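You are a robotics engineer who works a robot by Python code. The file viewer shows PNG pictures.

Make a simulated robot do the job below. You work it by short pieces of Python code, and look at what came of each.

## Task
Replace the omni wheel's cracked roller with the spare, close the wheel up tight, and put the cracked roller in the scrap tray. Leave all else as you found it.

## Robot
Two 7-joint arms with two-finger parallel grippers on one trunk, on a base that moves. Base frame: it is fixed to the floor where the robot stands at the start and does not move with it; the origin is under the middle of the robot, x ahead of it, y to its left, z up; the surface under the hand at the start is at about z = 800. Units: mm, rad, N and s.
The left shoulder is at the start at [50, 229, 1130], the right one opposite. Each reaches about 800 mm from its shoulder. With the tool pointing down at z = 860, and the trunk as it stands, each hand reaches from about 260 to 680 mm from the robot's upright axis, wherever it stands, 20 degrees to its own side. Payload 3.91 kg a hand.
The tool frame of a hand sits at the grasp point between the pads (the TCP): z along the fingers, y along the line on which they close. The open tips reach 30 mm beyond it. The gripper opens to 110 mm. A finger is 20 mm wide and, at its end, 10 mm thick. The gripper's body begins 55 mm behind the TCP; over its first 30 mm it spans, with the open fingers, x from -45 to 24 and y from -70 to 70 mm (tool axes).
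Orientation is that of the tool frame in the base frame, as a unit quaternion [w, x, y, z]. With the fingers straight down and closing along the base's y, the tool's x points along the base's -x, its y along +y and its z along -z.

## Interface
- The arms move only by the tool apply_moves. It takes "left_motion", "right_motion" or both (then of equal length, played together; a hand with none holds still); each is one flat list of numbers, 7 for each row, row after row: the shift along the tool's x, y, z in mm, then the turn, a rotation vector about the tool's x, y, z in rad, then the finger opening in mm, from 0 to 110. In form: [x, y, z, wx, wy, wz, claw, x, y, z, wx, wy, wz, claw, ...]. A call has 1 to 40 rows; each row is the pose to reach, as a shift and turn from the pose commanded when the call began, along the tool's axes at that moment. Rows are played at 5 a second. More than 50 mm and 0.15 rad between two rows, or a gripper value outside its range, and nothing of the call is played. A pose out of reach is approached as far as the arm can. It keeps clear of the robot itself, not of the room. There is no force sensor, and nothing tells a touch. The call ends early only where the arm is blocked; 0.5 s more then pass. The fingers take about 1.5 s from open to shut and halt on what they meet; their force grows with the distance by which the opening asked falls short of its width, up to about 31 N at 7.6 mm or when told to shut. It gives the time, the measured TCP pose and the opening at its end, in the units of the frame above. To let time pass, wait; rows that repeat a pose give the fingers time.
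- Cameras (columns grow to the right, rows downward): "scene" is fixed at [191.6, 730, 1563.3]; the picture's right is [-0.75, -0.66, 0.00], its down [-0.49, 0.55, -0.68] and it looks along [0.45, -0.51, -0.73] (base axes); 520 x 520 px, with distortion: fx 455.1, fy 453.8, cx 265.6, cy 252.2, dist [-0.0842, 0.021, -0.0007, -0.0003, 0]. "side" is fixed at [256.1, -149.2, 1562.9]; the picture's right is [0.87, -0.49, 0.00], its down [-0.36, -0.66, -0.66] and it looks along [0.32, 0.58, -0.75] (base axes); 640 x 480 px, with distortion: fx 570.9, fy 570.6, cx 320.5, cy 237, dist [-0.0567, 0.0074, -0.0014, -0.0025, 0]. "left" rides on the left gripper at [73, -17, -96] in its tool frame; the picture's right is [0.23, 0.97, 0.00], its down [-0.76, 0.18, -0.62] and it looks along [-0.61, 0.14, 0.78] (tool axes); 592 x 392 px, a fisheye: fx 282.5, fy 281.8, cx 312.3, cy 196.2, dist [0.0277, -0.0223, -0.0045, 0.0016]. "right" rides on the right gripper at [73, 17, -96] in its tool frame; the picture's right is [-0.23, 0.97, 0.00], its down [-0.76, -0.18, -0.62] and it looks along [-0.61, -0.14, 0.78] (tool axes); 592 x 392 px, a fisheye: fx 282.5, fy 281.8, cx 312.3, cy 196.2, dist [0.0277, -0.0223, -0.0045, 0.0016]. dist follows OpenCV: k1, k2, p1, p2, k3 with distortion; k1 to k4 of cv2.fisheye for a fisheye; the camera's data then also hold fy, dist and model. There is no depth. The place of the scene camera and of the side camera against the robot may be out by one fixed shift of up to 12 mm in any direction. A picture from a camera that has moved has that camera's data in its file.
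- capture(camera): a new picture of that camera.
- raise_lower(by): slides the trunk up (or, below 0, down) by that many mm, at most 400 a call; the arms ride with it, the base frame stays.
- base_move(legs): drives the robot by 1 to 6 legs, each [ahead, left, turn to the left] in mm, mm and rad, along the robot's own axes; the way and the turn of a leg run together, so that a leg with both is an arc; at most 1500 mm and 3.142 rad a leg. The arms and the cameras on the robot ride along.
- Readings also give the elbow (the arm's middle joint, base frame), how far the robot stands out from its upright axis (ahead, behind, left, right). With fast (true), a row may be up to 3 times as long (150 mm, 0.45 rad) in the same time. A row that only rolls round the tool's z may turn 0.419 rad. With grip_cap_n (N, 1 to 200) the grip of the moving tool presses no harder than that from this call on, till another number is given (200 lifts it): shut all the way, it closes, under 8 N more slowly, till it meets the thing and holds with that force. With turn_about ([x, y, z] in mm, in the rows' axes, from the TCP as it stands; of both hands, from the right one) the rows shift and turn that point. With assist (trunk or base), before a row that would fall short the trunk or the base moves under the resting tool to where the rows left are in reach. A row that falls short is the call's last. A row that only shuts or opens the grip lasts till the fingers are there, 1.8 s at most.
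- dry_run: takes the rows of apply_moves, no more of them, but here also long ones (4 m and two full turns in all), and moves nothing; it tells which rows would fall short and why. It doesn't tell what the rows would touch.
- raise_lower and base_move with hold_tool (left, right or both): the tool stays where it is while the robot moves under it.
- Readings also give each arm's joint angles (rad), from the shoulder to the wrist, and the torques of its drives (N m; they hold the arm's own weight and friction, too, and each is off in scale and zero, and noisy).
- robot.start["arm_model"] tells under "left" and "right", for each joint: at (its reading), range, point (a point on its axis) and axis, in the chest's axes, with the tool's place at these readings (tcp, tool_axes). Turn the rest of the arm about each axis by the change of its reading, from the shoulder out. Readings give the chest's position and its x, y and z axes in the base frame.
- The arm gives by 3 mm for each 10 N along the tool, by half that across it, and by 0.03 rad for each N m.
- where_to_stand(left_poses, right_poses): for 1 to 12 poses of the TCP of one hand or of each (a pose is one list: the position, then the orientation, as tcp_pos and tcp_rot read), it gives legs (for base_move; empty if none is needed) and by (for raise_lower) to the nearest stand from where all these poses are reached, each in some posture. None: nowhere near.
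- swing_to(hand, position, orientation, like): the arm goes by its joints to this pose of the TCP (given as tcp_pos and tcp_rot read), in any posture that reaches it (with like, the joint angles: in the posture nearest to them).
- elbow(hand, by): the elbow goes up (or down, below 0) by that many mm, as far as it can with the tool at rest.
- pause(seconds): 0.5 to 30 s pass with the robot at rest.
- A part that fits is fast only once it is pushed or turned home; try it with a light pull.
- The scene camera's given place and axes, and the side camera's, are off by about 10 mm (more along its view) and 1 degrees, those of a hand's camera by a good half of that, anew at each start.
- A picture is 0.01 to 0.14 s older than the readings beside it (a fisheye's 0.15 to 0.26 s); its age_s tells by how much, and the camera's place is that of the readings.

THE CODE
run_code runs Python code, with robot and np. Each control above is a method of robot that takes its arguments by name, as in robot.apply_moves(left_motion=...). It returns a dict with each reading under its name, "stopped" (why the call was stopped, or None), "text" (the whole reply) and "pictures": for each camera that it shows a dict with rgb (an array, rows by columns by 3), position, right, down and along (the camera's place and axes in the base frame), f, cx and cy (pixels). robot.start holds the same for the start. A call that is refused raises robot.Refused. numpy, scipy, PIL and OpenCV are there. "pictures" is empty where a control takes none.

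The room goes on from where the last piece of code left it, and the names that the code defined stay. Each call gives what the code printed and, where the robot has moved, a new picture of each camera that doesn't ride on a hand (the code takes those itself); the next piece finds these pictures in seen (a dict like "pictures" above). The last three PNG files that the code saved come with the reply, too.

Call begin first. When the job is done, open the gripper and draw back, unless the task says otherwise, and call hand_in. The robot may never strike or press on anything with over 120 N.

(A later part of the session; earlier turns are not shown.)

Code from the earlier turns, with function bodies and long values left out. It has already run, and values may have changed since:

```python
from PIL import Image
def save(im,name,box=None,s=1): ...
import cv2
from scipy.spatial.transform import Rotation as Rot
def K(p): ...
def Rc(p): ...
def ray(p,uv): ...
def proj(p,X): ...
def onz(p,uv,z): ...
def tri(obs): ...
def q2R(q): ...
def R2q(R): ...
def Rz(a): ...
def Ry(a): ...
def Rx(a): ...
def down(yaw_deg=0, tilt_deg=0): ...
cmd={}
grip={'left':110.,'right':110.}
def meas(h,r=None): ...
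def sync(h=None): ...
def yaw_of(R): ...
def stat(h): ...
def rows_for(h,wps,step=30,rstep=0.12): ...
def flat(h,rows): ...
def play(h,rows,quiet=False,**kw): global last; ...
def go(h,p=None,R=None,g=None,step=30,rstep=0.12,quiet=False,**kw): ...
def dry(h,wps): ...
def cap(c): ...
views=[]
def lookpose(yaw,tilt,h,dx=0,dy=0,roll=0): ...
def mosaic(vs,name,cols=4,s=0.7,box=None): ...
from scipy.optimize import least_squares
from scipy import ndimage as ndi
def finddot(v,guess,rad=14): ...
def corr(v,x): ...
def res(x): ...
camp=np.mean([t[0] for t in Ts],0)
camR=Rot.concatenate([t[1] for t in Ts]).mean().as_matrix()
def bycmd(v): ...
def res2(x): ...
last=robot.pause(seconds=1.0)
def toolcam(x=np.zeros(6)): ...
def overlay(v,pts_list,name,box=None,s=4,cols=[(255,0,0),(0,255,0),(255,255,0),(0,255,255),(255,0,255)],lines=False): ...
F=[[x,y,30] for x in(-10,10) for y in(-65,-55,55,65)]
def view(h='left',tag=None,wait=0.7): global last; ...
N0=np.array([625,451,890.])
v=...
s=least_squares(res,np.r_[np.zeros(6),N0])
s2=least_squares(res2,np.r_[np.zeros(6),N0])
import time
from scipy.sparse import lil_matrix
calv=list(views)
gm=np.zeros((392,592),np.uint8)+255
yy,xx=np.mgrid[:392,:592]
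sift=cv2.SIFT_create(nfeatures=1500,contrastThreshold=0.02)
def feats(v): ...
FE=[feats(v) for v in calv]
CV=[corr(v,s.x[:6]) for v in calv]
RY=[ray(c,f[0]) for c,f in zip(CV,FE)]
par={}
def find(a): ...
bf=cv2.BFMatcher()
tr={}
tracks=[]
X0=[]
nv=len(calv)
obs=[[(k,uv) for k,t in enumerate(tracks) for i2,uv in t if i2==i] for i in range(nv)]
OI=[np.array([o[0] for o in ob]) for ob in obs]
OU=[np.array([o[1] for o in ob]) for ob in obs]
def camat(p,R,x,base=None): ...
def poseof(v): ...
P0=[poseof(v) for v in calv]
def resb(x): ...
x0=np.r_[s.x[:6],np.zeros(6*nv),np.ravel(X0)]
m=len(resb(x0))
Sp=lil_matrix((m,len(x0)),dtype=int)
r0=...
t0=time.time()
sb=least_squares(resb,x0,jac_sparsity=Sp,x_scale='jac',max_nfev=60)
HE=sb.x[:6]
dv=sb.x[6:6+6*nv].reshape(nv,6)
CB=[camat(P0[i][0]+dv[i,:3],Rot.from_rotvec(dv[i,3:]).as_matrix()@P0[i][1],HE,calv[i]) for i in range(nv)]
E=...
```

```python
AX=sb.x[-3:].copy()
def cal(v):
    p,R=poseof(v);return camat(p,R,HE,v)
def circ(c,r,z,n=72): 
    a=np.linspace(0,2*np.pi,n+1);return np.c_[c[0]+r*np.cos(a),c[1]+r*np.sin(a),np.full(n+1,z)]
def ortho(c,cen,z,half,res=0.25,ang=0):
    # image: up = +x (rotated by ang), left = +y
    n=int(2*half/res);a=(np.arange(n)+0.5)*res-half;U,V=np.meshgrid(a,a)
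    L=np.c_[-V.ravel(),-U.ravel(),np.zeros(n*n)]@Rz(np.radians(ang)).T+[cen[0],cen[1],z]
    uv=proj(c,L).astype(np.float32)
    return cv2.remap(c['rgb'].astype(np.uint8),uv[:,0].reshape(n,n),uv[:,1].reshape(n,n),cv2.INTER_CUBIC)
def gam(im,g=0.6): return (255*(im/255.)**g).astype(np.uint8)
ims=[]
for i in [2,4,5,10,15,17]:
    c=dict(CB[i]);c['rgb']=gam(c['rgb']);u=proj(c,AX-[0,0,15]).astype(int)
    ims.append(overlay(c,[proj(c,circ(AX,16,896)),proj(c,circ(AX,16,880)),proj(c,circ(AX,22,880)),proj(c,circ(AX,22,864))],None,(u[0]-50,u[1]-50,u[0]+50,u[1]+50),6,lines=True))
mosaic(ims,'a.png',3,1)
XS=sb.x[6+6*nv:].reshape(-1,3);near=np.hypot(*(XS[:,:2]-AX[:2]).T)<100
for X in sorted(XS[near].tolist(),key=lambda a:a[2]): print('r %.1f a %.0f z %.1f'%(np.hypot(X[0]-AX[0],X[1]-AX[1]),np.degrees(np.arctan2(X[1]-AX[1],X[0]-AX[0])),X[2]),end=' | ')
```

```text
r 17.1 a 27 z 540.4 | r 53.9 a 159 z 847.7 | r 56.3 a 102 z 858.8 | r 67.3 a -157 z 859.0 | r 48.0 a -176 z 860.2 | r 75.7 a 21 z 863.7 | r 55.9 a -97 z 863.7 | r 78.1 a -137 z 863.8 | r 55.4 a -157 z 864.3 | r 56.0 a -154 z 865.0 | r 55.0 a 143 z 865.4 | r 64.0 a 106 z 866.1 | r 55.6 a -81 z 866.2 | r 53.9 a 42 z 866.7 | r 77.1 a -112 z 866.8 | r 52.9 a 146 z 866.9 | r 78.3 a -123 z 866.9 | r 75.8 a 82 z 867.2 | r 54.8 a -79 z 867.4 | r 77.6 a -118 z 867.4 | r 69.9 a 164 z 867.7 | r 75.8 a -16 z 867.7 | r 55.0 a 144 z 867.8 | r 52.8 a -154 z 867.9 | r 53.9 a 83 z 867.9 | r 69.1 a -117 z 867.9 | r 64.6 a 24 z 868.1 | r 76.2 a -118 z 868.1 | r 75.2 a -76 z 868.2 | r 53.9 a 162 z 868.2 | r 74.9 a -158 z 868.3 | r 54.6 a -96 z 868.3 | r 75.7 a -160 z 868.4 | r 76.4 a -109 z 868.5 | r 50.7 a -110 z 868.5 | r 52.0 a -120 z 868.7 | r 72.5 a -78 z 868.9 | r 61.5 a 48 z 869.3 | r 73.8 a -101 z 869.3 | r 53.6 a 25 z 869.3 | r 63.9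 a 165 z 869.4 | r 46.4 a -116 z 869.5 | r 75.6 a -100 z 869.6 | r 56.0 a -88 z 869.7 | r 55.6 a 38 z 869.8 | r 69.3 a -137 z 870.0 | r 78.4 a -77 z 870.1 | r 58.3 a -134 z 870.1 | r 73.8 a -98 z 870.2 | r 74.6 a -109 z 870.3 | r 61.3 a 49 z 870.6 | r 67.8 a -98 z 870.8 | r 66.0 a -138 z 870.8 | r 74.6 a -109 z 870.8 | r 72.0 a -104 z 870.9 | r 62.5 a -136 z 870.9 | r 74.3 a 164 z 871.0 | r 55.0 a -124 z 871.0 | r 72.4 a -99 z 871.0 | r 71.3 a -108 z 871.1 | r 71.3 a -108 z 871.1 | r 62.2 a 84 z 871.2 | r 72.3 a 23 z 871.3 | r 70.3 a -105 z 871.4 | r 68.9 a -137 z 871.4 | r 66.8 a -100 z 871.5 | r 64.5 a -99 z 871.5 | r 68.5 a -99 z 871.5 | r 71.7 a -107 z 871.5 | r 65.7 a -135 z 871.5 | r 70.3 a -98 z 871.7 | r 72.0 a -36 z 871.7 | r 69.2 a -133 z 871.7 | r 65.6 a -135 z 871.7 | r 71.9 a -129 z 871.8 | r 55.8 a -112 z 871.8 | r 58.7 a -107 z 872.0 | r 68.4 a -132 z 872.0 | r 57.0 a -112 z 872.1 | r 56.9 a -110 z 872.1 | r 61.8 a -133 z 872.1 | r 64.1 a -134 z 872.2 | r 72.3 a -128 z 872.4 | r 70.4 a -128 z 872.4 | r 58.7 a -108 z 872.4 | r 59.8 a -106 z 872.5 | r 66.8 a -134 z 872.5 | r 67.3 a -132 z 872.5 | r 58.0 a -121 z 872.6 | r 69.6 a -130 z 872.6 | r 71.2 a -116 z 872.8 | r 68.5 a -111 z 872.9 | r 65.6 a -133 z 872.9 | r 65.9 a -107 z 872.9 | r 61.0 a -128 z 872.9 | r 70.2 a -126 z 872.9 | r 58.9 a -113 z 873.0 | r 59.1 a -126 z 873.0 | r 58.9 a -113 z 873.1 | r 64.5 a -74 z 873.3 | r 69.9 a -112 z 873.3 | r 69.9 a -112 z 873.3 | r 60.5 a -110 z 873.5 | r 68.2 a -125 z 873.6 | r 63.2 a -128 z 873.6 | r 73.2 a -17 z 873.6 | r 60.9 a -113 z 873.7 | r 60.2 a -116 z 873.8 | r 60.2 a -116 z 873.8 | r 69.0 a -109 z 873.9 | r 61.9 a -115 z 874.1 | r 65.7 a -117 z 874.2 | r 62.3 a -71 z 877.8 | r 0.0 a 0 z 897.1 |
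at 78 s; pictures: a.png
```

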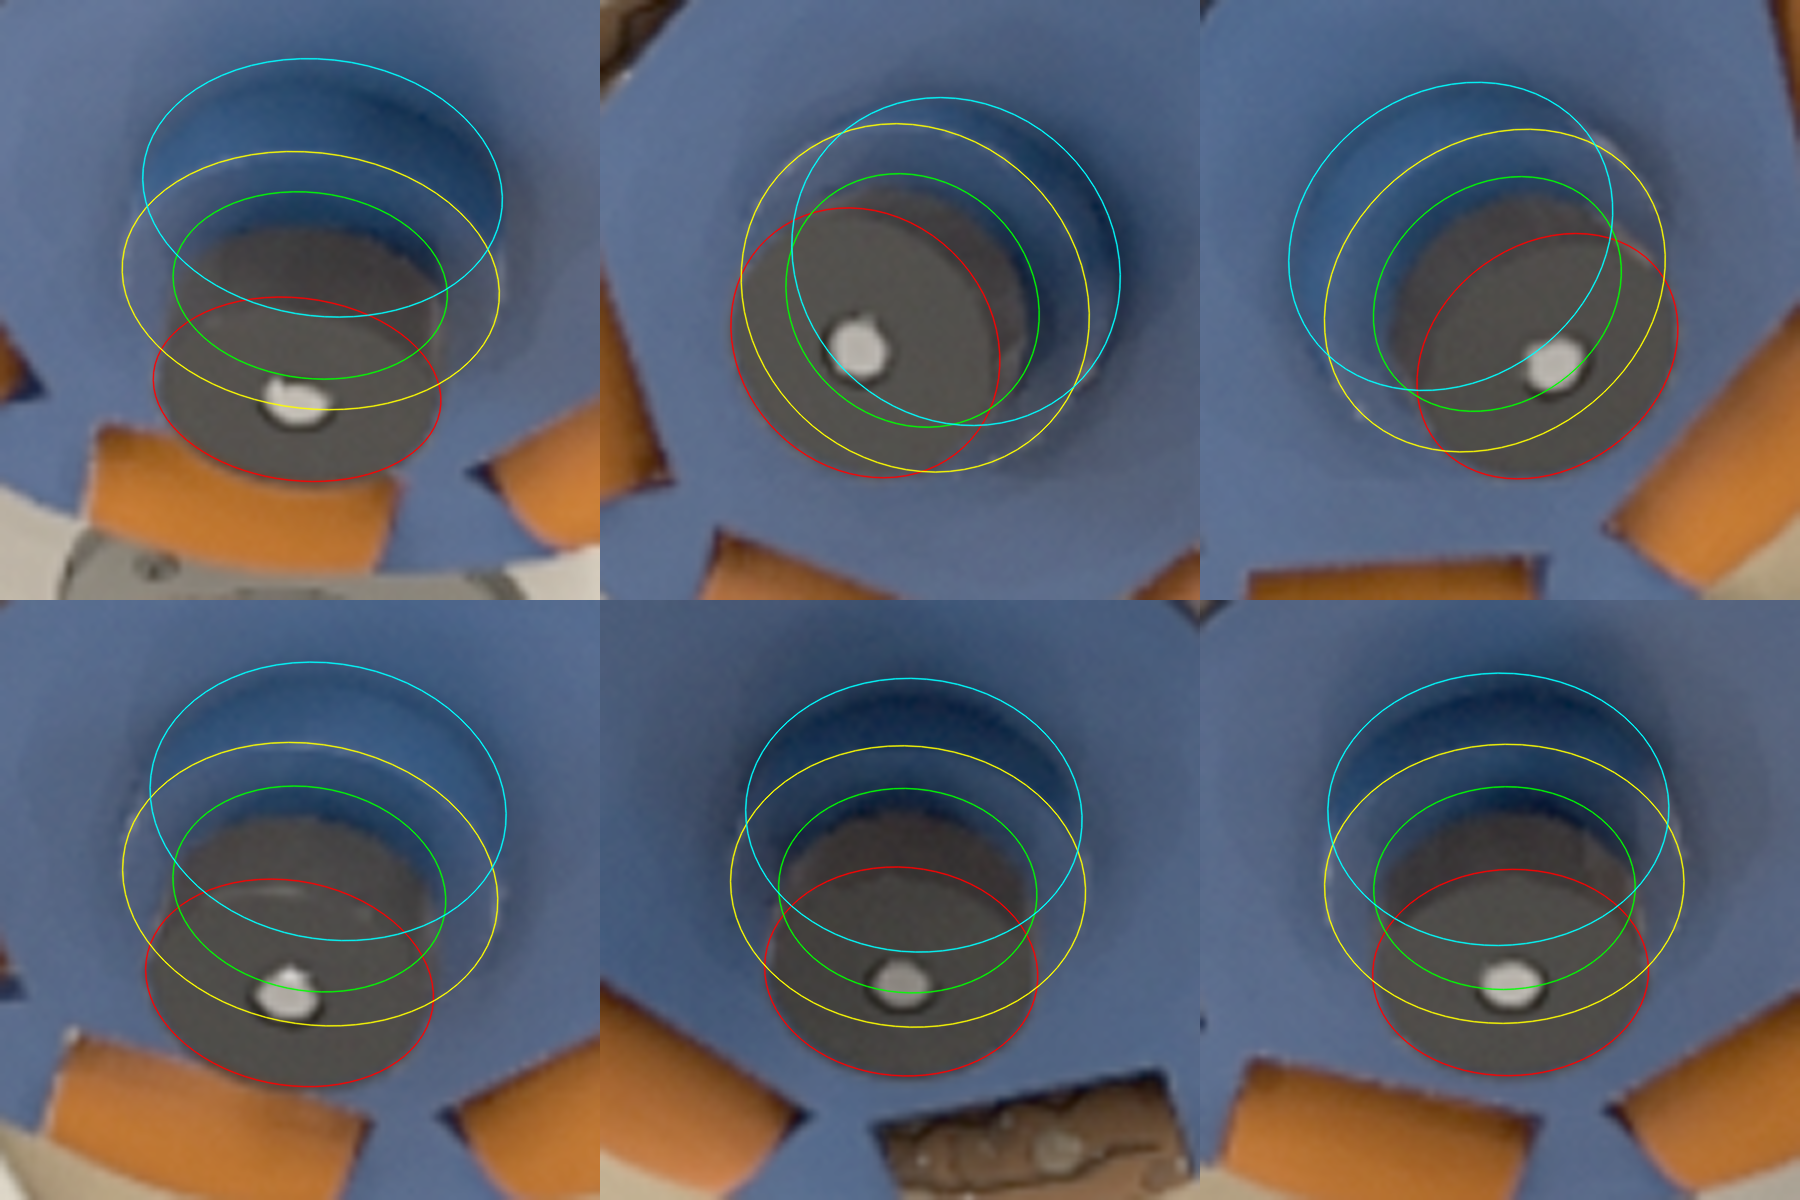

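```python
go('left',[625,450,990],down(0))
def obspose(yaw,d,z,tilt=-45):
    return np.array([AX[0]-d*np.cos(np.radians(yaw)),AX[1]-d*np.sin(np.radians(yaw)),z]),down(yaw,tilt)
p,R=obspose(55,150,900)
dry('right',[(p+[-30,-40,90],R,110),(p,R,110)])
```

```text
left t 79.0 pos [624.8 450.7 990.9] err [-0.2  0.7  0.9] rot err(deg) [-0.   -0.11  0.11] yaw 0.1 w 109.9 q [ 1.46  0.7  -1.3   1.48  1.46 -1.76  0.76] stop None
every row is in reach
at 79 s; pictures: scene, side
```

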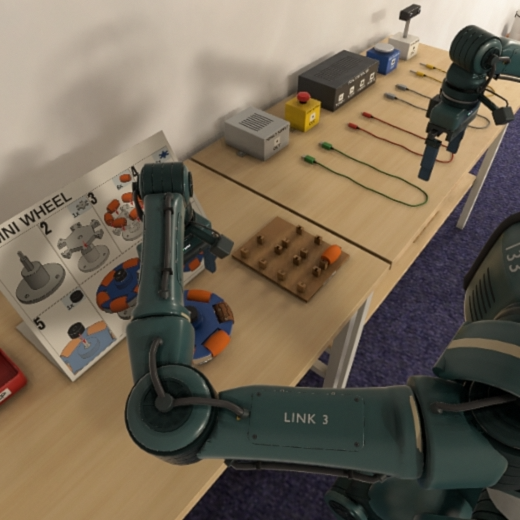

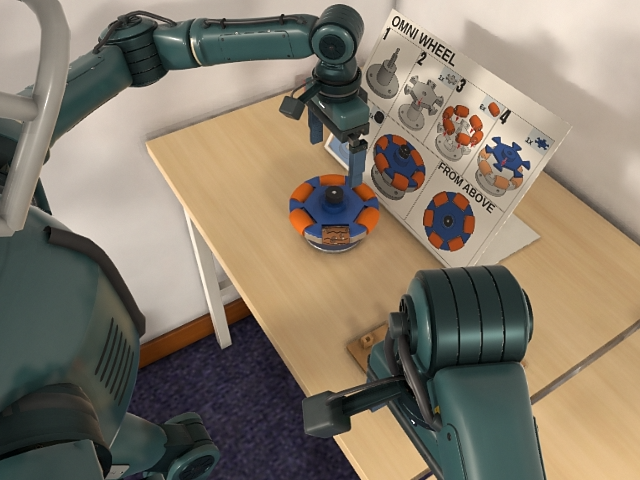

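```python
play('right',rows_for('right',[(p+[-30,-40,90],R,110),(p,R,110)]))
v=view('right');save(v,'a.png',s=2.5)
print(last['text'])
```

```text
right t 82.6 pos [538.6 325.1 899.5] err [-0.26 -2.87 -0.5 ] rot err(deg) [-0.13 -0.04  0.14] yaw 55.1 w 110.1 q [ 1.29  0.31 -1.66  1.84 -2.42  0.87 -2.32] stop None
time_s: 83.3
left_tcp_pos: [625.3, 450.6, 990.7]
left_tcp_rot: [-0.001, -0.001, 1.0, 0.0]
left_gripper_width: 109.9
left_joint angles: [1.482, 0.707, -1.339, 1.478, 1.487, -1.738, 0.756]
left_joint torques: [10.72, 0.43, 4.19, 0.36, 0.02, 0.01, -0.07]
left_elbow: [394.8, 635.3, 1133.3]
right_tcp_pos: [538.7, 325.0, 899.8]
right_tcp_rot: [0.339, -0.427, 0.82, 0.176]
right_gripper_width: 110.1
right_joint angles: [1.295, 0.312, -1.653, 1.843, -2.414, 0.873, -2.323]
right_joint torques: [13.4, -0.75, 7.55, 1.71, -0.35, -0.39, -0.06]
right_elbow: [437.3, -83.2, 1067.6]
trunk travel left (down, up): [-370.0, 133.0]
robot x, y, heading: [98.6, 222.3, 0.006]
stands out: [575.0, 295.0, 484.0, 358.0]
chest position: [98.6, 222.2, 1151.7]
chest axes: [[1.0, 0.0016, 0.0], [-0.0016, 1.0, 0.0], [0.0, 0.0, 1.0]]
at 83 s; pictures: scene, side, a.png
```

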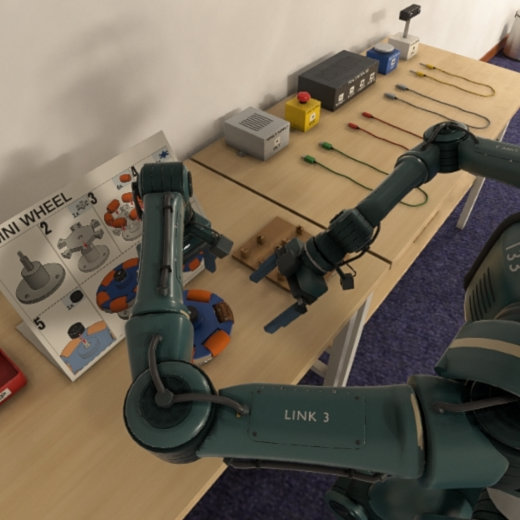

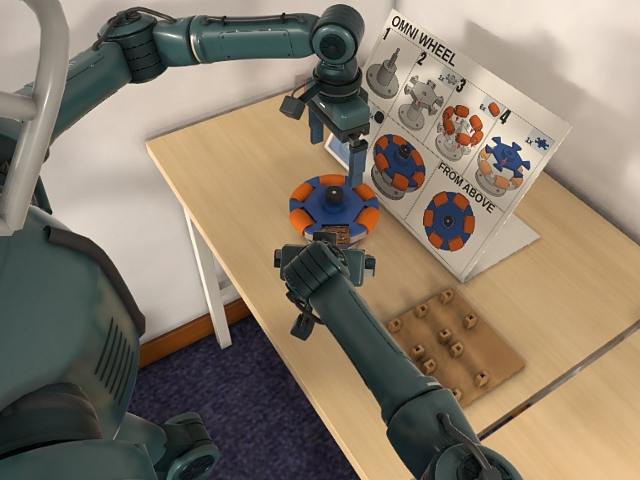

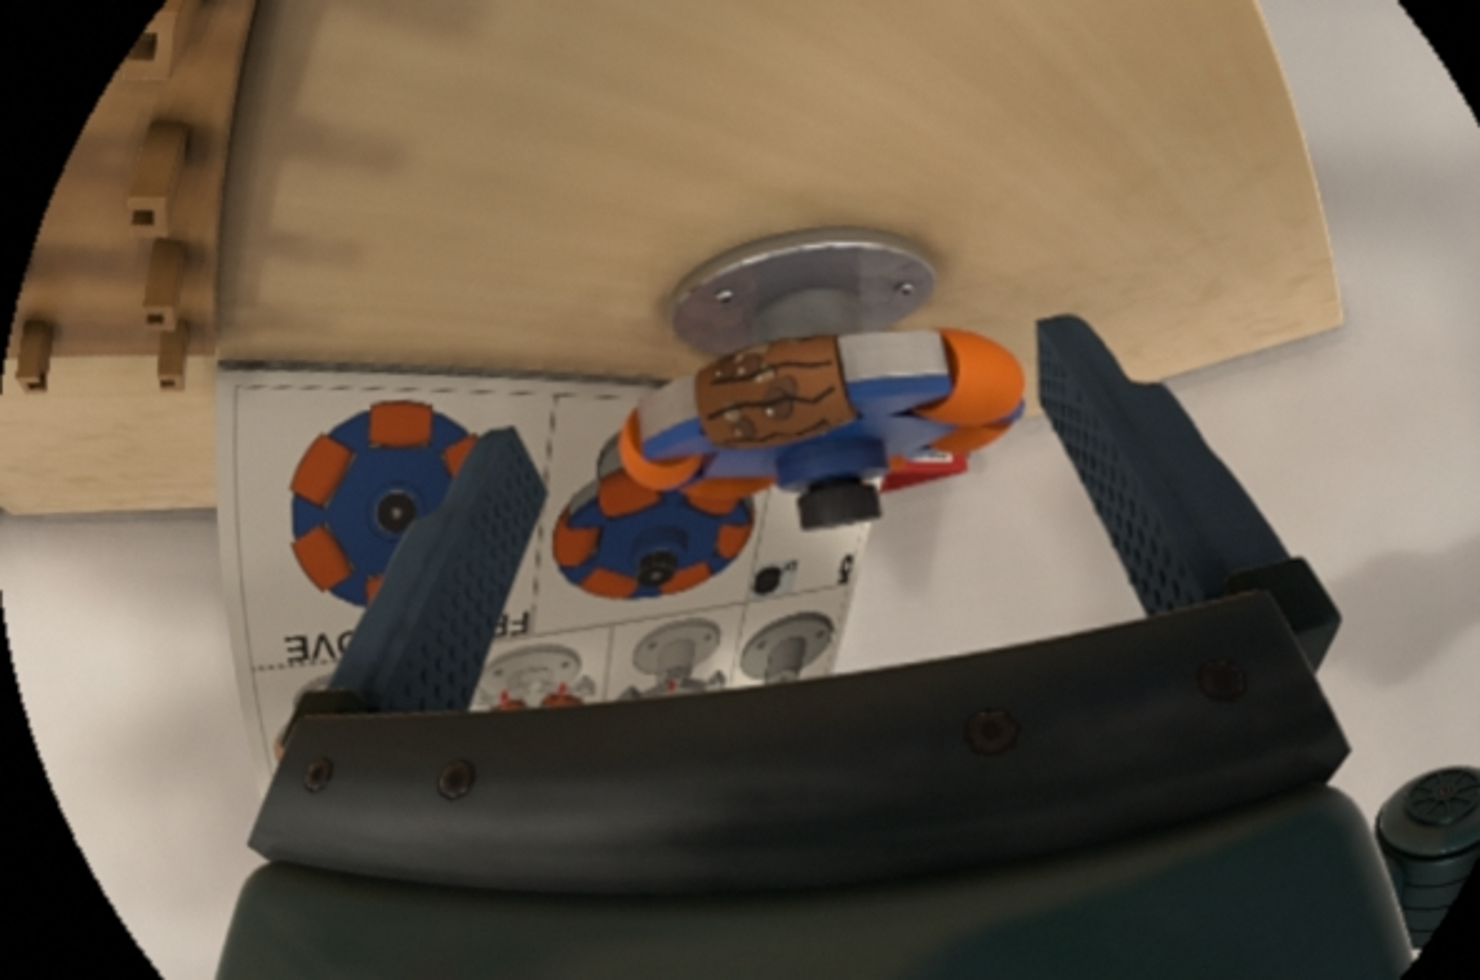

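```python
# map of static features (not on the wheel)
MX=[];MD=[];MI=[]
for k,t in enumerate(tracks[:-1]):
    X=XS[k]
    if np.hypot(*(X[:2]-AX[:2]))<95 or X[2]<780: continue
    for i,uv in t:
        j=np.argmin(np.abs(FE[i][0]-uv).sum(1));MX.append(X);MD.append(FE[i][1][j]);MI.append(k)
MX=np.array(MX);MD=np.array(MD,np.float32);MI=np.array(MI);print(len(set(MI)))
def localize(c,gate=6,sp=1.0,sr=0.003,mask=None,verbose=True):
    g=cv2.cvtColor(c['rgb'].astype(np.uint8),cv2.COLOR_RGB2GRAY);g=cv2.resize(g,None,fx=2,fy=2,interpolation=cv2.INTER_CUBIC)
    k,d=sift.detectAndCompute(g,None);uv=(np.array([a.pt for a in k])+0.25)/2-0.5
    U=proj(c,MX);Xs=[];Us=[]
    for a in range(len(uv)):
        idx=np.where(np.linalg.norm(U-uv[a],axis=1)<gate)[0]
        if len(idx):
            dd=np.linalg.norm(MD[idx]-d[a],axis=1);b=dd.argmin()
            if dd[b]<230: Xs.append(MX[idx[b]]);Us.append(uv[a])
    if len(Xs)<6:
        print('localize: few matches',len(Xs));return c,np.zeros(6)
    Xs=np.array(Xs);Us=np.array(Us);x=np.zeros(6)
    for sc in (3,1,0.4):
        def f(x):
            e=(proj(corr(c,x),Xs)-Us).ravel()/sc
            return np.r_[np.sign(e)*np.sqrt(np.log1p(e*e))*sc/0.4,x[:3]/sp,x[3:]/sr]
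        x=least_squares(f,x,x_scale=[1,1,1,.003,.003,.003]).x
    e=np.linalg.norm(proj(corr(c,x),Xs)-Us,axis=1)
    if verbose: print('localize n',len(Xs),'inl',(e<1).sum(),'med %.2f'%np.median(e),x[:3],np.degrees(x[3:]))
    return corr(c,x),x
cR,HER=localize(v,gate=25,sp=8,sr=0.01)
def sideimg(c,cen=None,w=110,z0=795,z1=945,res=0.2,g=0.65,ticks=True):
    cen=AX if cen is None else cen
    d=np.array([cen[0],cen[1]])-c['position'][:2];d/=np.linalg.norm(d);rt=np.array([d[1],-d[0]])
    a=np.arange(-w,w,res)+res/2;z=np.arange(z1,z0,-res)-res/2;U,Z=np.meshgrid(a,z)
    uv=proj(c,np.c_[cen[0]+U.ravel()*rt[0],cen[1]+U.ravel()*rt[1],Z.ravel()]).astype(np.float32)
    im=gam(cv2.remap(c['rgb'].astype(np.uint8),uv[:,0].reshape(U.shape),uv[:,1].reshape(U.shape),cv2.INTER_CUBIC),g)
    if ticks:
        for zz in range(int(np.ceil(z0/5)*5),int(z1),5):
            y=int((z1-zz)/res)
            for xx in (0,int((w-28)/res),int((w+26)/res)): cv2.line(im,(xx,y),(xx+(12 if zz%10==0 else 6),y),(255,255,0),1)
            if zz%10==0: cv2.putText(im,str(zz),(14,y+4),cv2.FONT_HERSHEY_SIMPLEX,0.45,(255,255,0),1)
        x=int(w/res);cv2.line(im,(x,0),(x,25),(0,255,0),1)
    return im
side0=cR
save(sideimg(cR,res=0.15),'a.png');print(cR['position'])
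```

```text
432
localize n 33 inl 14 med 1.95 [ 0.4  -0.51 -2.51] [-0.09  0.05  0.1 ]
[453.91 237.17 916.38]
at 83 s; pictures: a.png
```

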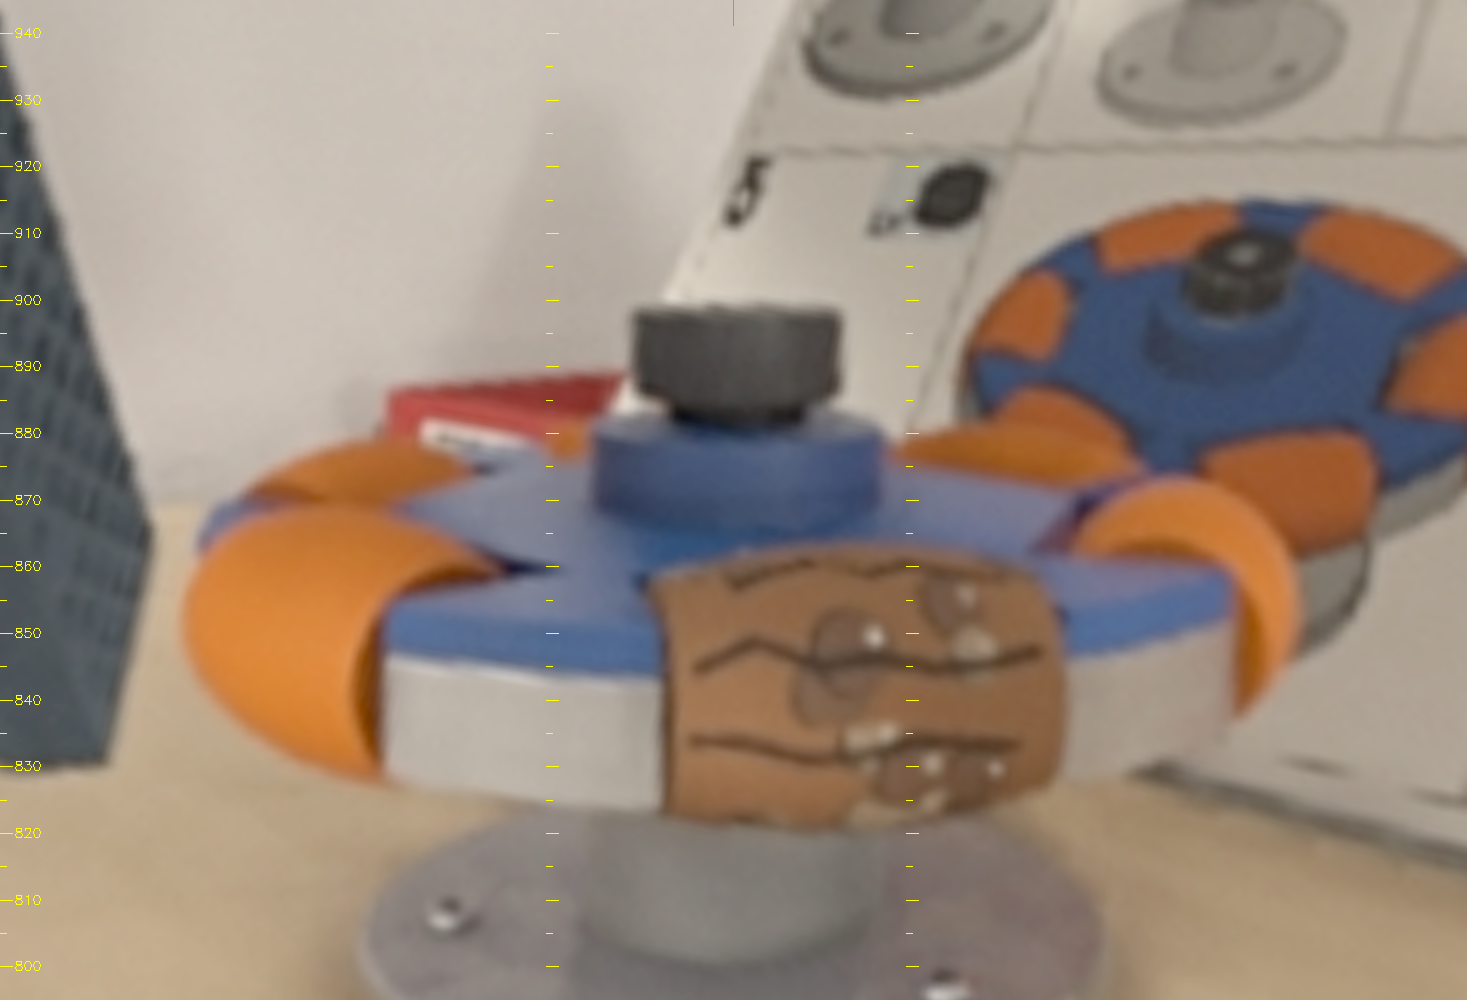

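```python
AC=np.array([624.7,450.2])
def A(z): return np.array([AC[0],AC[1],z])
yawc={'left':0.}
def spin(y1,z1=None,g=None,dstep=20,xy=None,quiet=False,**kw):
    y0=yawc['left'];p0=cmd['left'][0];p1=p0.copy()
    if z1 is not None: p1[2]=z1
    if xy is not None: p1[:2]=xy
    g=grip['left'] if g is None else g
    if np.linalg.norm(p1-p0)>1e-6: dstep=min(dstep,8.4)
    n=int(max(1,np.ceil(abs(y1-y0)/dstep),np.ceil(np.linalg.norm(p1-p0)/30)))
    ok=play('left',[(p0+(p1-p0)*i/n,down(y0+(y1-y0)*i/n),g) for i in range(1,n+1)],quiet,**kw)
    if ok: yawc['left']=y1
    else:
        y=yaw_of(cmd['left'][1]);c=[y+360*k for k in(-1,0,1)];yawc['left']=min(c,key=lambda a:abs(a-(y0+y1)/2))
    return ok
def side(wait=0.5):
    v=view('right',wait=wait);c=dict(side0);c['rgb']=v['rgb']
    # register on the sign / background to cancel small arm drift
    try: c2,x=localize(c,gate=4,sp=0.5,sr=0.002,verbose=False)
    except Exception as e: c2=c
    return c2
go('left',A(945),down(0),g=60)
spin(-190)
go('left',A(914),step=10)
c=side();v=view(wait=0)
save(sideimg(c,w=70,z0=850,z1=945,res=0.12),'a.png');save(v,'b.png',(160,60,460,280),4)
print(last['text'])
```

```text
left t 84.3 pos [622.9 450.5 944.5] err [-1.8  0.3 -0.5] rot err(deg) [-0.    0.11  0.11] yaw 0.1 w 59.5 q [ 1.4   0.71 -1.36  1.49  1.44 -1.66  0.75] stop None
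left t 87.4 pos [624.4 449.4 947.3] err [-0.3 -0.8  2.3] rot err(deg) [-0.02 -0.23  0.02] yaw 170.0 w 59.5 q [ 1.48  0.72 -1.46  1.49  1.5  -1.61 -2.56] stop None
left t 88.5 pos [625.1 450.8 915.5] err [0.4 0.6 1.5] rot err(deg) [-0.01 -0.11  0.13] yaw 170.1 w 59.5 q [ 1.43  0.72 -1.48  1.48  1.46 -1.56 -2.56] stop None
time_s: 89.0
left_tcp_pos: [625.0, 451.0, 915.5]
left_tcp_rot: [0.0, 0.996, -0.086, 0.0]
left_gripper_width: 59.5
left_joint angles: [1.426, 0.721, -1.475, 1.484, 1.461, -1.559, -2.559]
left_joint torques: [10.75, 1.02, 4.33, 0.45, -0.01, 0.06, -0.05]
left_elbow: [393.5, 639.7, 1109.2]
right_tcp_pos: [538.7, 325.0, 899.8]
right_tcp_rot: [0.339, -0.427, 0.82, 0.176]
right_gripper_width: 110.1
right_joint angles: [1.316, 0.312, -1.655, 1.85, -2.398, 0.876, -2.316]
right_joint torques: [13.05, -0.65, 7.46, 1.48, -0.38, -0.4, -0.07]
right_elbow: [436.9, -81.4, 1068.0]
trunk travel left (down, up): [-364.0, 139.0]
robot x, y, heading: [98.6, 222.3, 0.006]
stands out: [627.0, 295.0, 484.0, 358.0]
chest position: [96.9, 223.5, 1143.1]
chest axes: [[1.0, 0.0016, 0.0], [-0.0016, 1.0, 0.0], [0.0, 0.0, 1.0]]
at 89 s; pictures: scene, side, a.png, b.png
```

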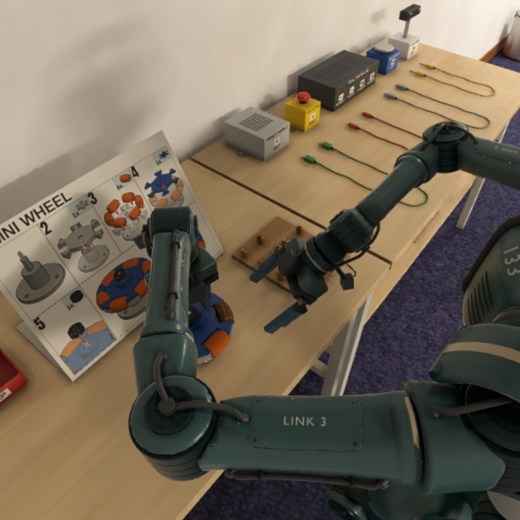

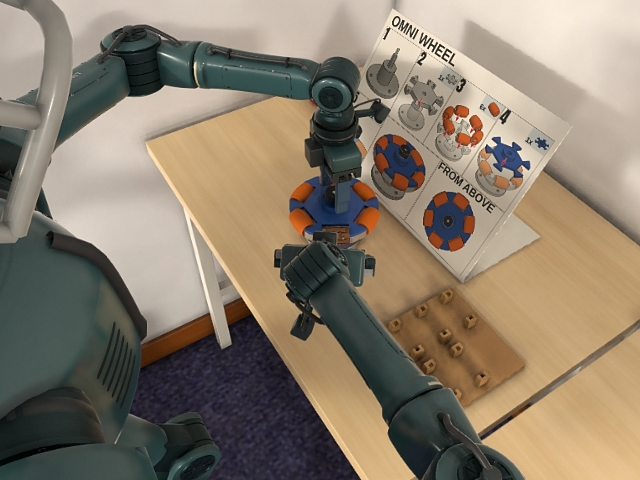

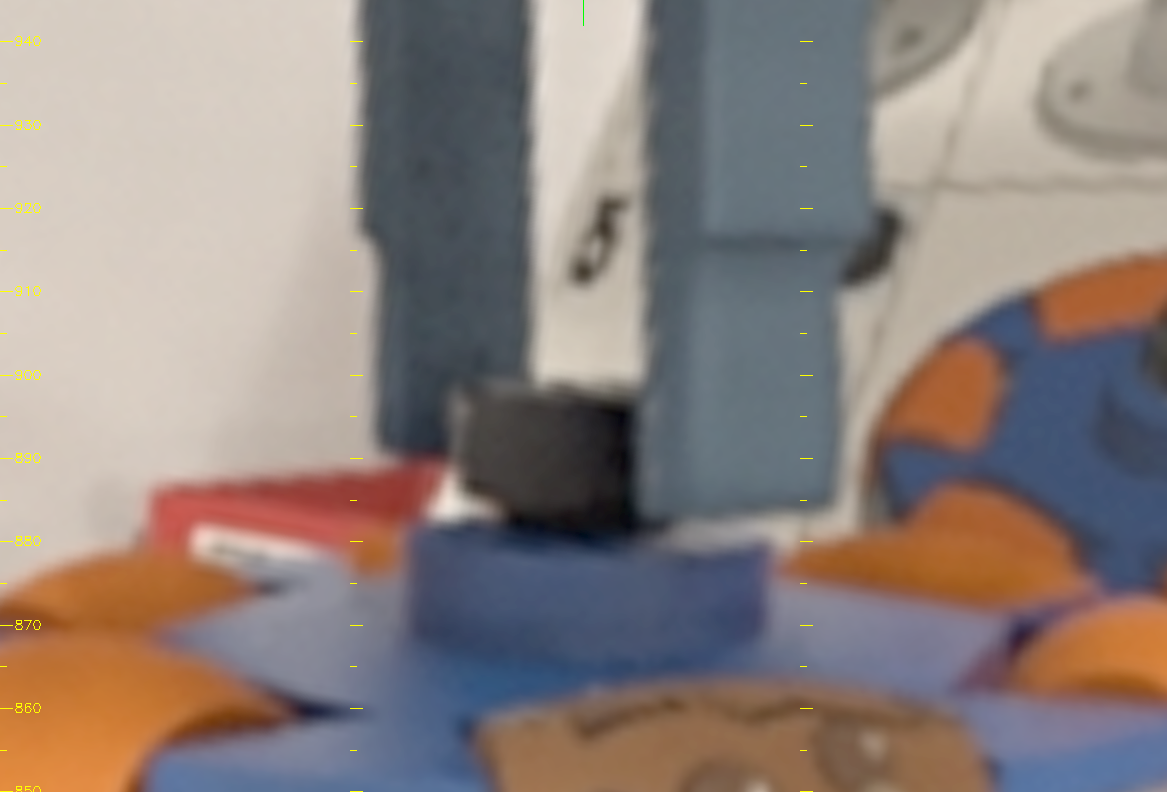

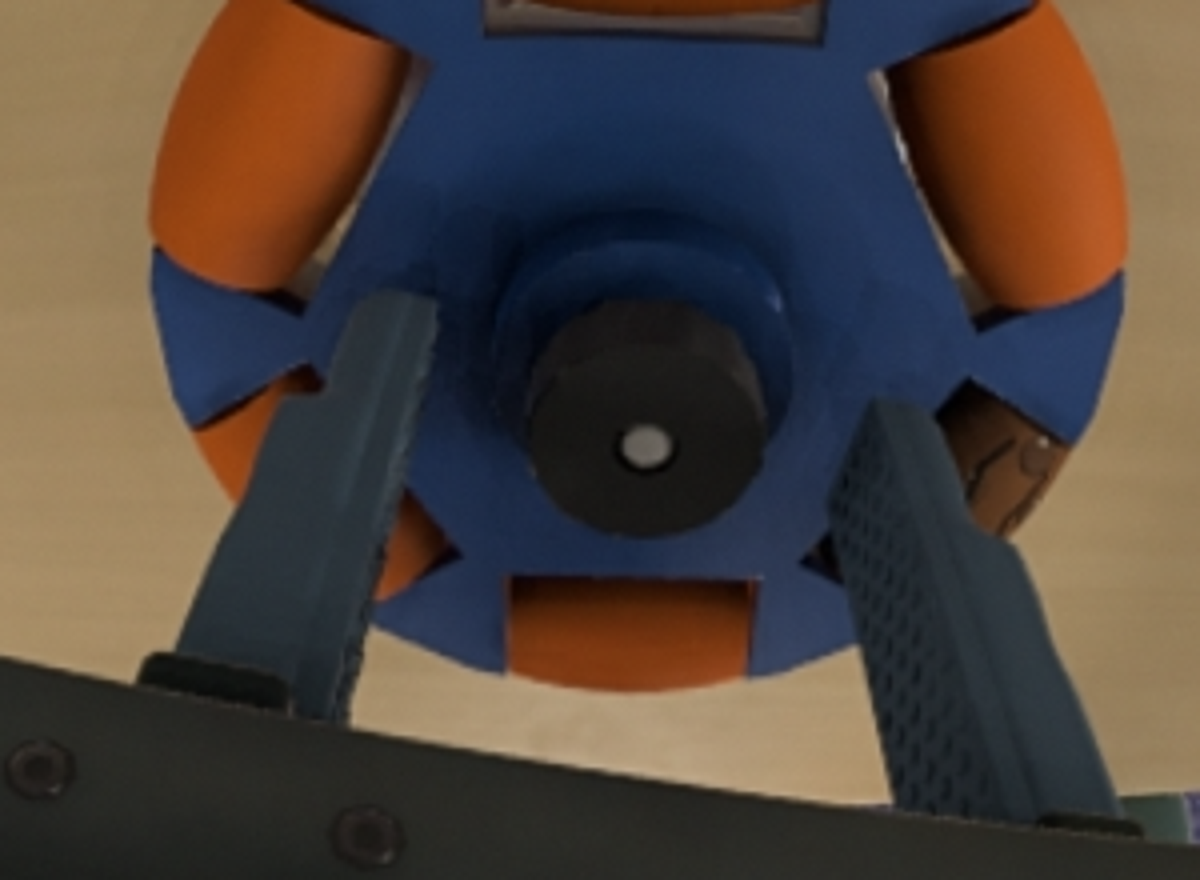

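```python
def tq(h='left'): return np.array(last[h+'_joint torques'])
go('left',A(912.8),step=10)
go('left',g=0);last=robot.pause(seconds=0.5);stat('left');print(tq())
v0=view(wait=0)
for y in (-180,-170,-150,-120):
    spin(y,dstep=5);print(tq())
c=side();v=view(wait=0)
save(sideimg(c,w=70,z0=850,z1=945,res=0.12),'a.png');mosaic([gam(v0['rgb']),gam(v['rgb'])],'b.png',2,4,(220,80,420,260))
```

```text
left t 89.4 pos [623.8 451.2 914.3] err [-0.9  1.   1.5] rot err(deg) [-0.01 -0.11  0.24] yaw 170.2 w 59.5 q [ 1.42  0.72 -1.48  1.48  1.46 -1.56 -2.56] stop None
left t 90.6 pos [623.8 451.1 914.2] err [-0.9  0.9  1.4] rot err(deg) [-0.01 -0.11  0.24] yaw 170.2 w 29.9 q [ 1.42  0.72 -1.48  1.48  1.46 -1.56 -2.56] stop None
left t 91.1 pos [623.8 451.1 914.2] err [-0.9  0.9  1.4] rot err(deg) [-0.01 -0.11  0.24] yaw 170.2 w 29.9 q [ 1.42  0.72 -1.48  1.48  1.46 -1.56 -2.56] stop None
[10.68  0.79  4.3   0.24 -0.1   0.   -0.06]
left t 92.1 pos [623.8 451.  914.2] err [-0.9  0.8  1.4] rot err(deg) [-0.11 -0.23 -0.11] yaw 179.9 w 29.9 q [ 1.42  0.72 -1.46  1.48  1.45 -1.56 -2.39] stop None
[10.24  0.49  4.36  0.34 -0.08 -0.08  0.04]
left t 92.8 pos [623.8 450.9 914.2] err [-0.9  0.7  1.4] rot err(deg) [ 0.02 -0.23 -0.02] yaw -170.0 w 29.9 q [ 1.41  0.72 -1.45  1.48  1.45 -1.57 -2.21] stop None
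[9.68 0.06 3.99 0.18 0.04 0.03 0.02]
left t 93.9 pos [623.9 450.7 914.3] err [-0.8  0.5  1.5] rot err(deg) [ 0.17 -0.19  0.13] yaw -149.9 w 29.9 q [ 1.4   0.72 -1.45  1.48  1.44 -1.57 -1.86] stop None
[10.29  0.29  4.4   0.39 -0.03 -0.1  -0.02]
left t 95.4 pos [623.6 450.3 915.2] err [-1.1  0.1  2.4] rot err(deg) [-0.04 -0.16 -0.16] yaw -120.2 w 29.9 q [ 1.37  0.72 -1.41  1.48  1.42 -1.58 -1.35] stop None
[10.45  1.98  4.24 -0.36 -0.59 -0.51 -0.01]
at 96 s; pictures: scene, side, a.png, b.png
```

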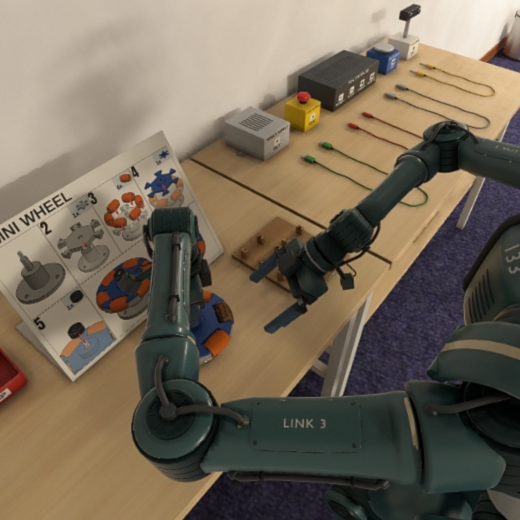

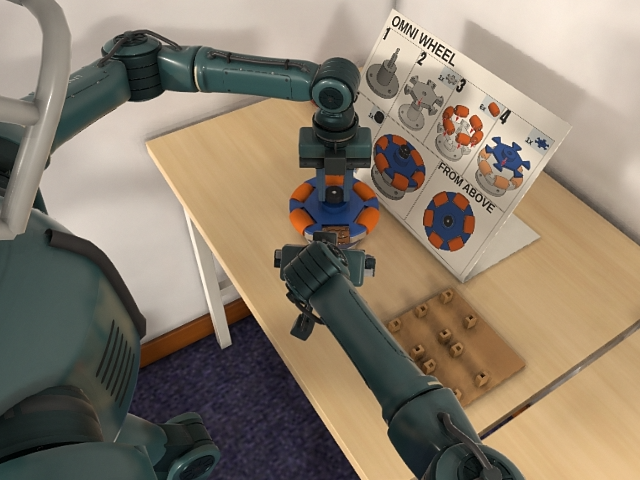

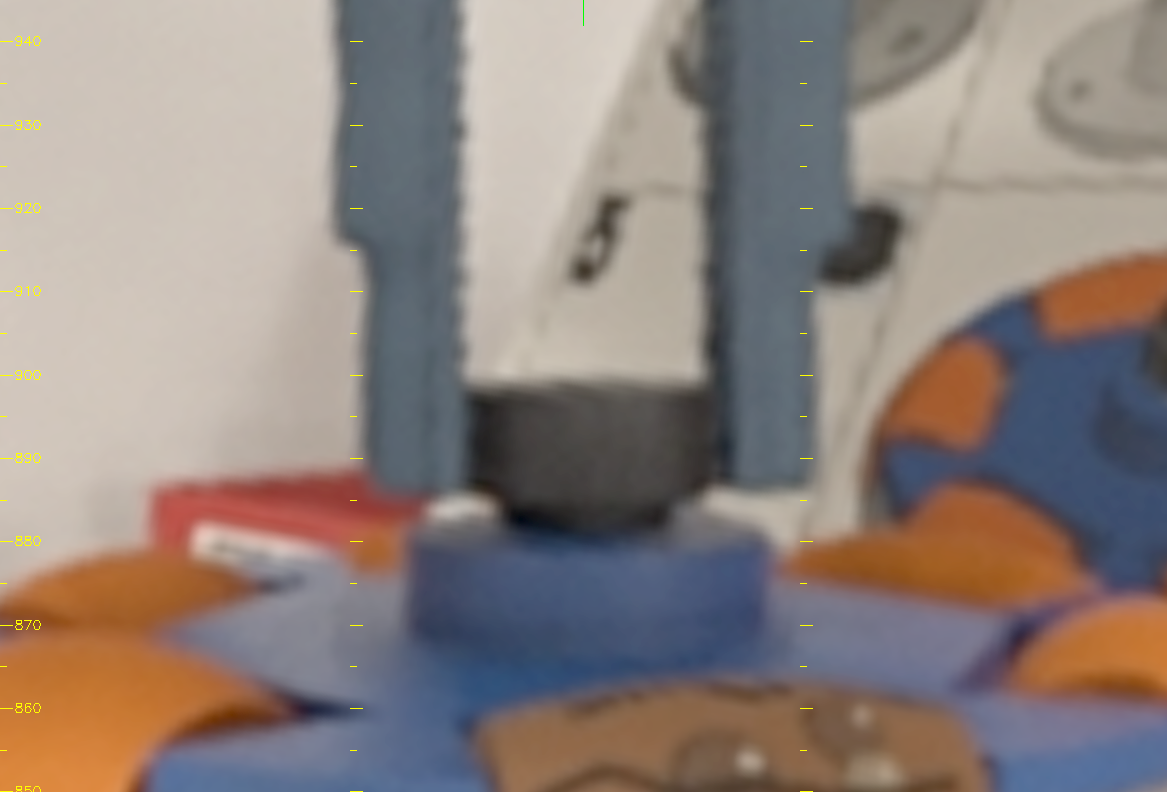

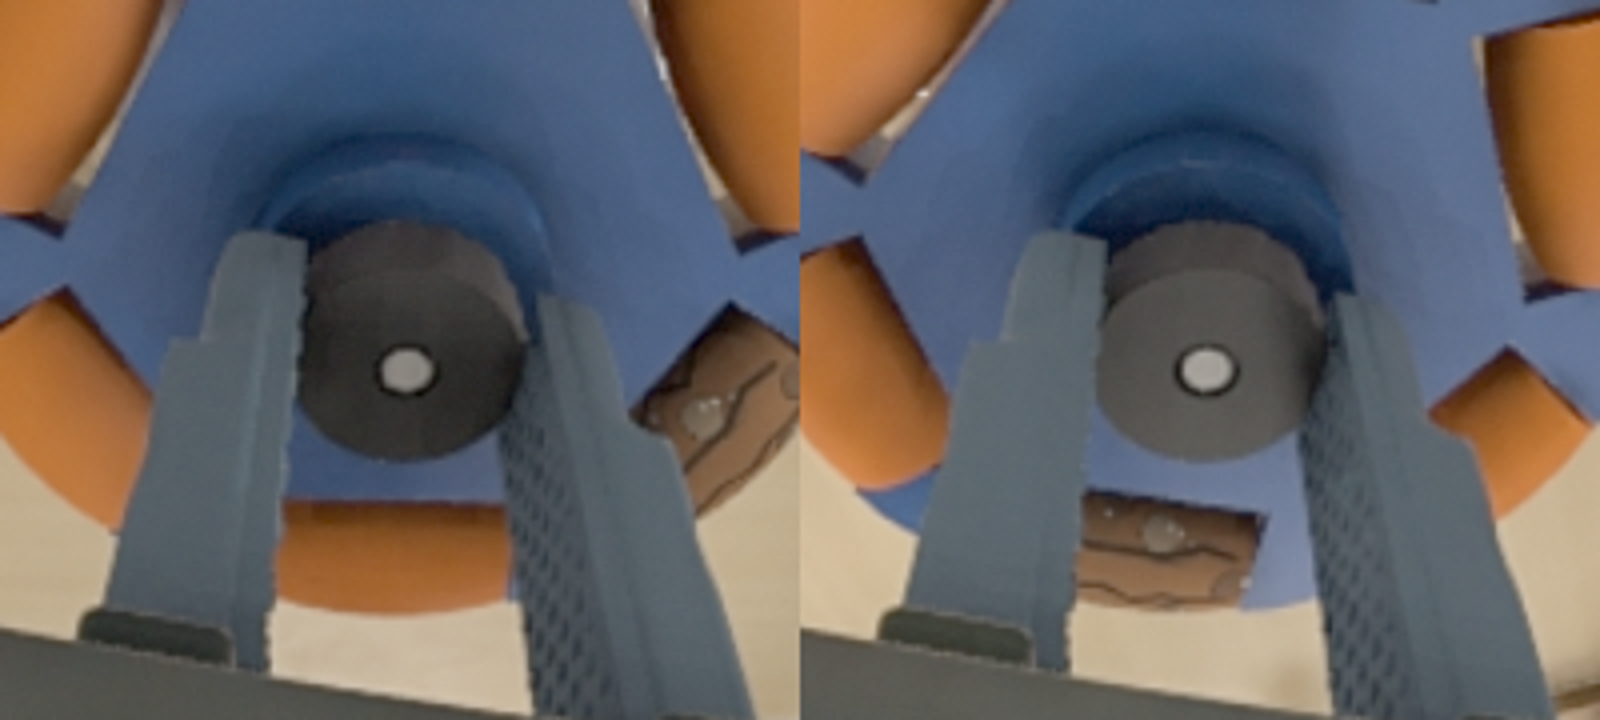

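```python
ims=[sideimg(c,w=40,z0=865,z1=925,res=0.12)];hs=[gam(v['rgb'])]
for y in (-60,0,60):
    spin(y,dstep=8);print(tq())
c=side();v=view(wait=0);ims.append(sideimg(c,w=40,z0=865,z1=925,res=0.12));hs.append(gam(v['rgb']))
spin(115,dstep=8);print(tq())
c=side();v=view(wait=0);ims.append(sideimg(c,w=40,z0=865,z1=925,res=0.12));hs.append(gam(v['rgb']))
mosaic(ims,'a.png',3,1);mosaic(hs,'b.png',3,4,(250,100,390,230))
```

```text
left t 97.9 pos [624.1 450.2 915.4] err [-0.6  0.   2.6] rot err(deg) [ 0.08 -0.31  0.1 ] yaw -59.9 w 29.9 q [ 1.36  0.71 -1.39  1.48  1.4  -1.6  -0.29] stop None
[ 9.32  1.52  3.63  0.98  0.42 -0.91 -0.02]
left t 99.8 pos [624.6 451.2 915.4] err [-0.1  1.   2.6] rot err(deg) [ 0.34 -0.23  0.23] yaw 0.2 w 29.9 q [ 1.35  0.71 -1.35  1.48  1.39 -1.63  0.75] stop None
[ 8.98  1.25  3.54  0.52  0.49 -0.98 -0.01]
left t 101.7 pos [624.3 451.5 914.8] err [-0.4  1.3  2. ] rot err(deg) [0.2  0.11 0.  ] yaw 60.0 w 29.9 q [ 1.31  0.7  -1.31  1.47  1.37 -1.64  1.79] stop None
[ 9.29  1.04  3.6   0.79  0.09 -0.18 -0.02]
left t 103.9 pos [623.8 451.6 915. ] err [-0.9  1.4  2.2] rot err(deg) [-0.1   0.06  0.16] yaw 115.2 w 29.9 q [ 1.29  0.7  -1.26  1.48  1.35 -1.67  2.74] stop None
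[ 9.49  0.88  3.71  0.84 -0.12 -0.13 -0.03]
at 104 s; pictures: scene, side, b.png
```

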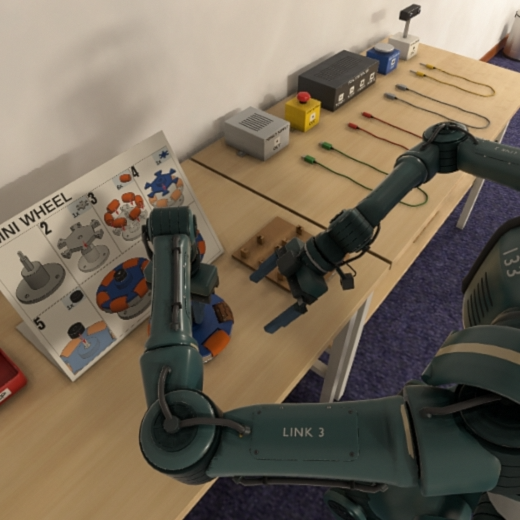

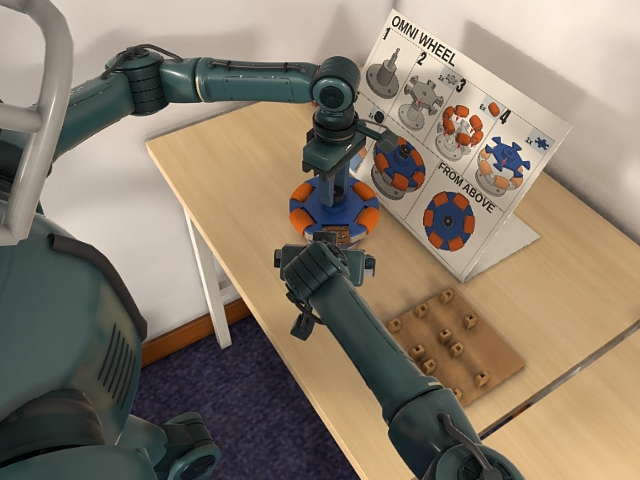

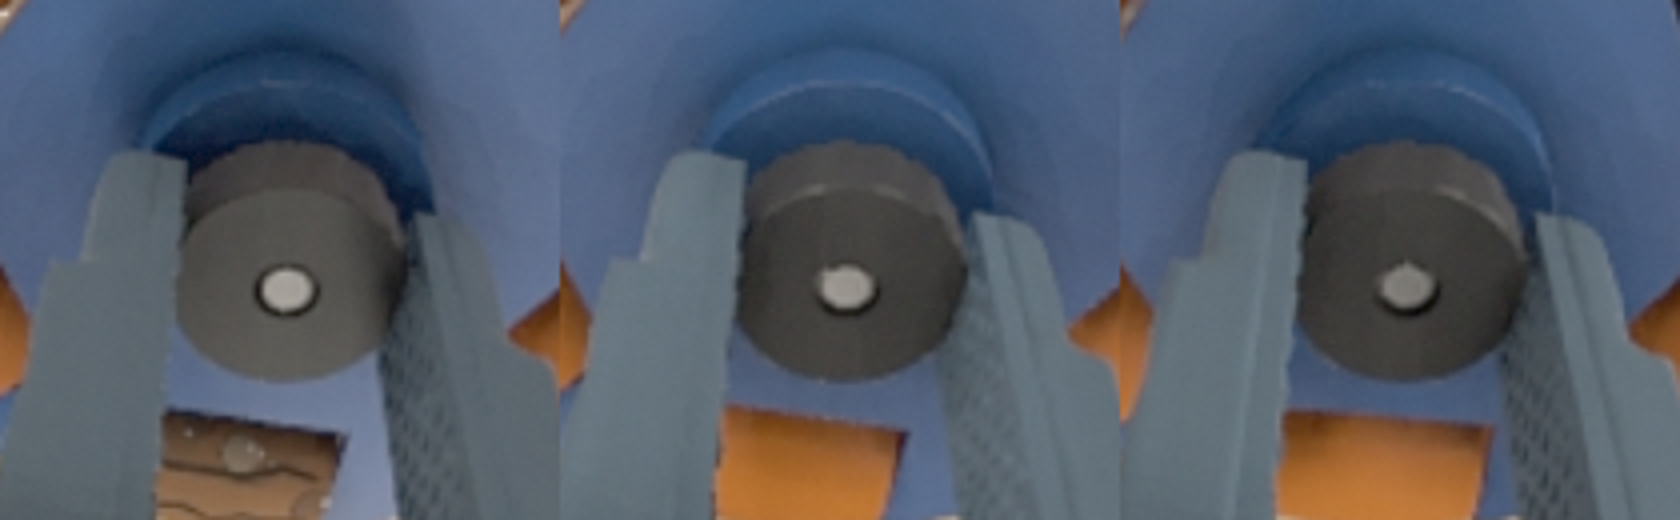

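```python
turned=305
go('left',g=48)
spin(60)
c=side();ims=[sideimg(side0,w=40,z0=865,z1=925,res=0.12),sideimg(c,w=40,z0=865,z1=925,res=0.12)]
def nutz(c,x0=-12,x1=-2):
    im=sideimg(c,w=20,z0=875,z1=935,res=0.1,g=1,ticks=False).astype(float)
    col=im[:,int((20+x0)*10):int((20+x1)*10)].mean((1,2));z=935-(np.arange(len(col))+.5)*0.1
    d=np.gradient(ndi.gaussian_filter1d(col,5));k=d.argmin();return round(z[k],2)
print(nutz(side0),nutz(c))
mosaic(ims,'s1.png',2,1)
```

```text
left t 104.9 pos [623.5 451.2 914.2] err [-1.2  1.   1.4] rot err(deg) [-0.1   0.06  0.16] yaw 115.2 w 48.0 q [ 1.29  0.7  -1.26  1.48  1.35 -1.67  2.74] stop None
left t 106.0 pos [624.5 449.9 913.8] err [-0.2 -0.3  1. ] rot err(deg) [ 0.04  0.16 -0.25] yaw 59.7 w 48.0 q [ 1.32  0.7  -1.31  1.48  1.37 -1.64  1.78] stop None
899.15 899.85
at 106 s; pictures: scene, side, s1.png
```

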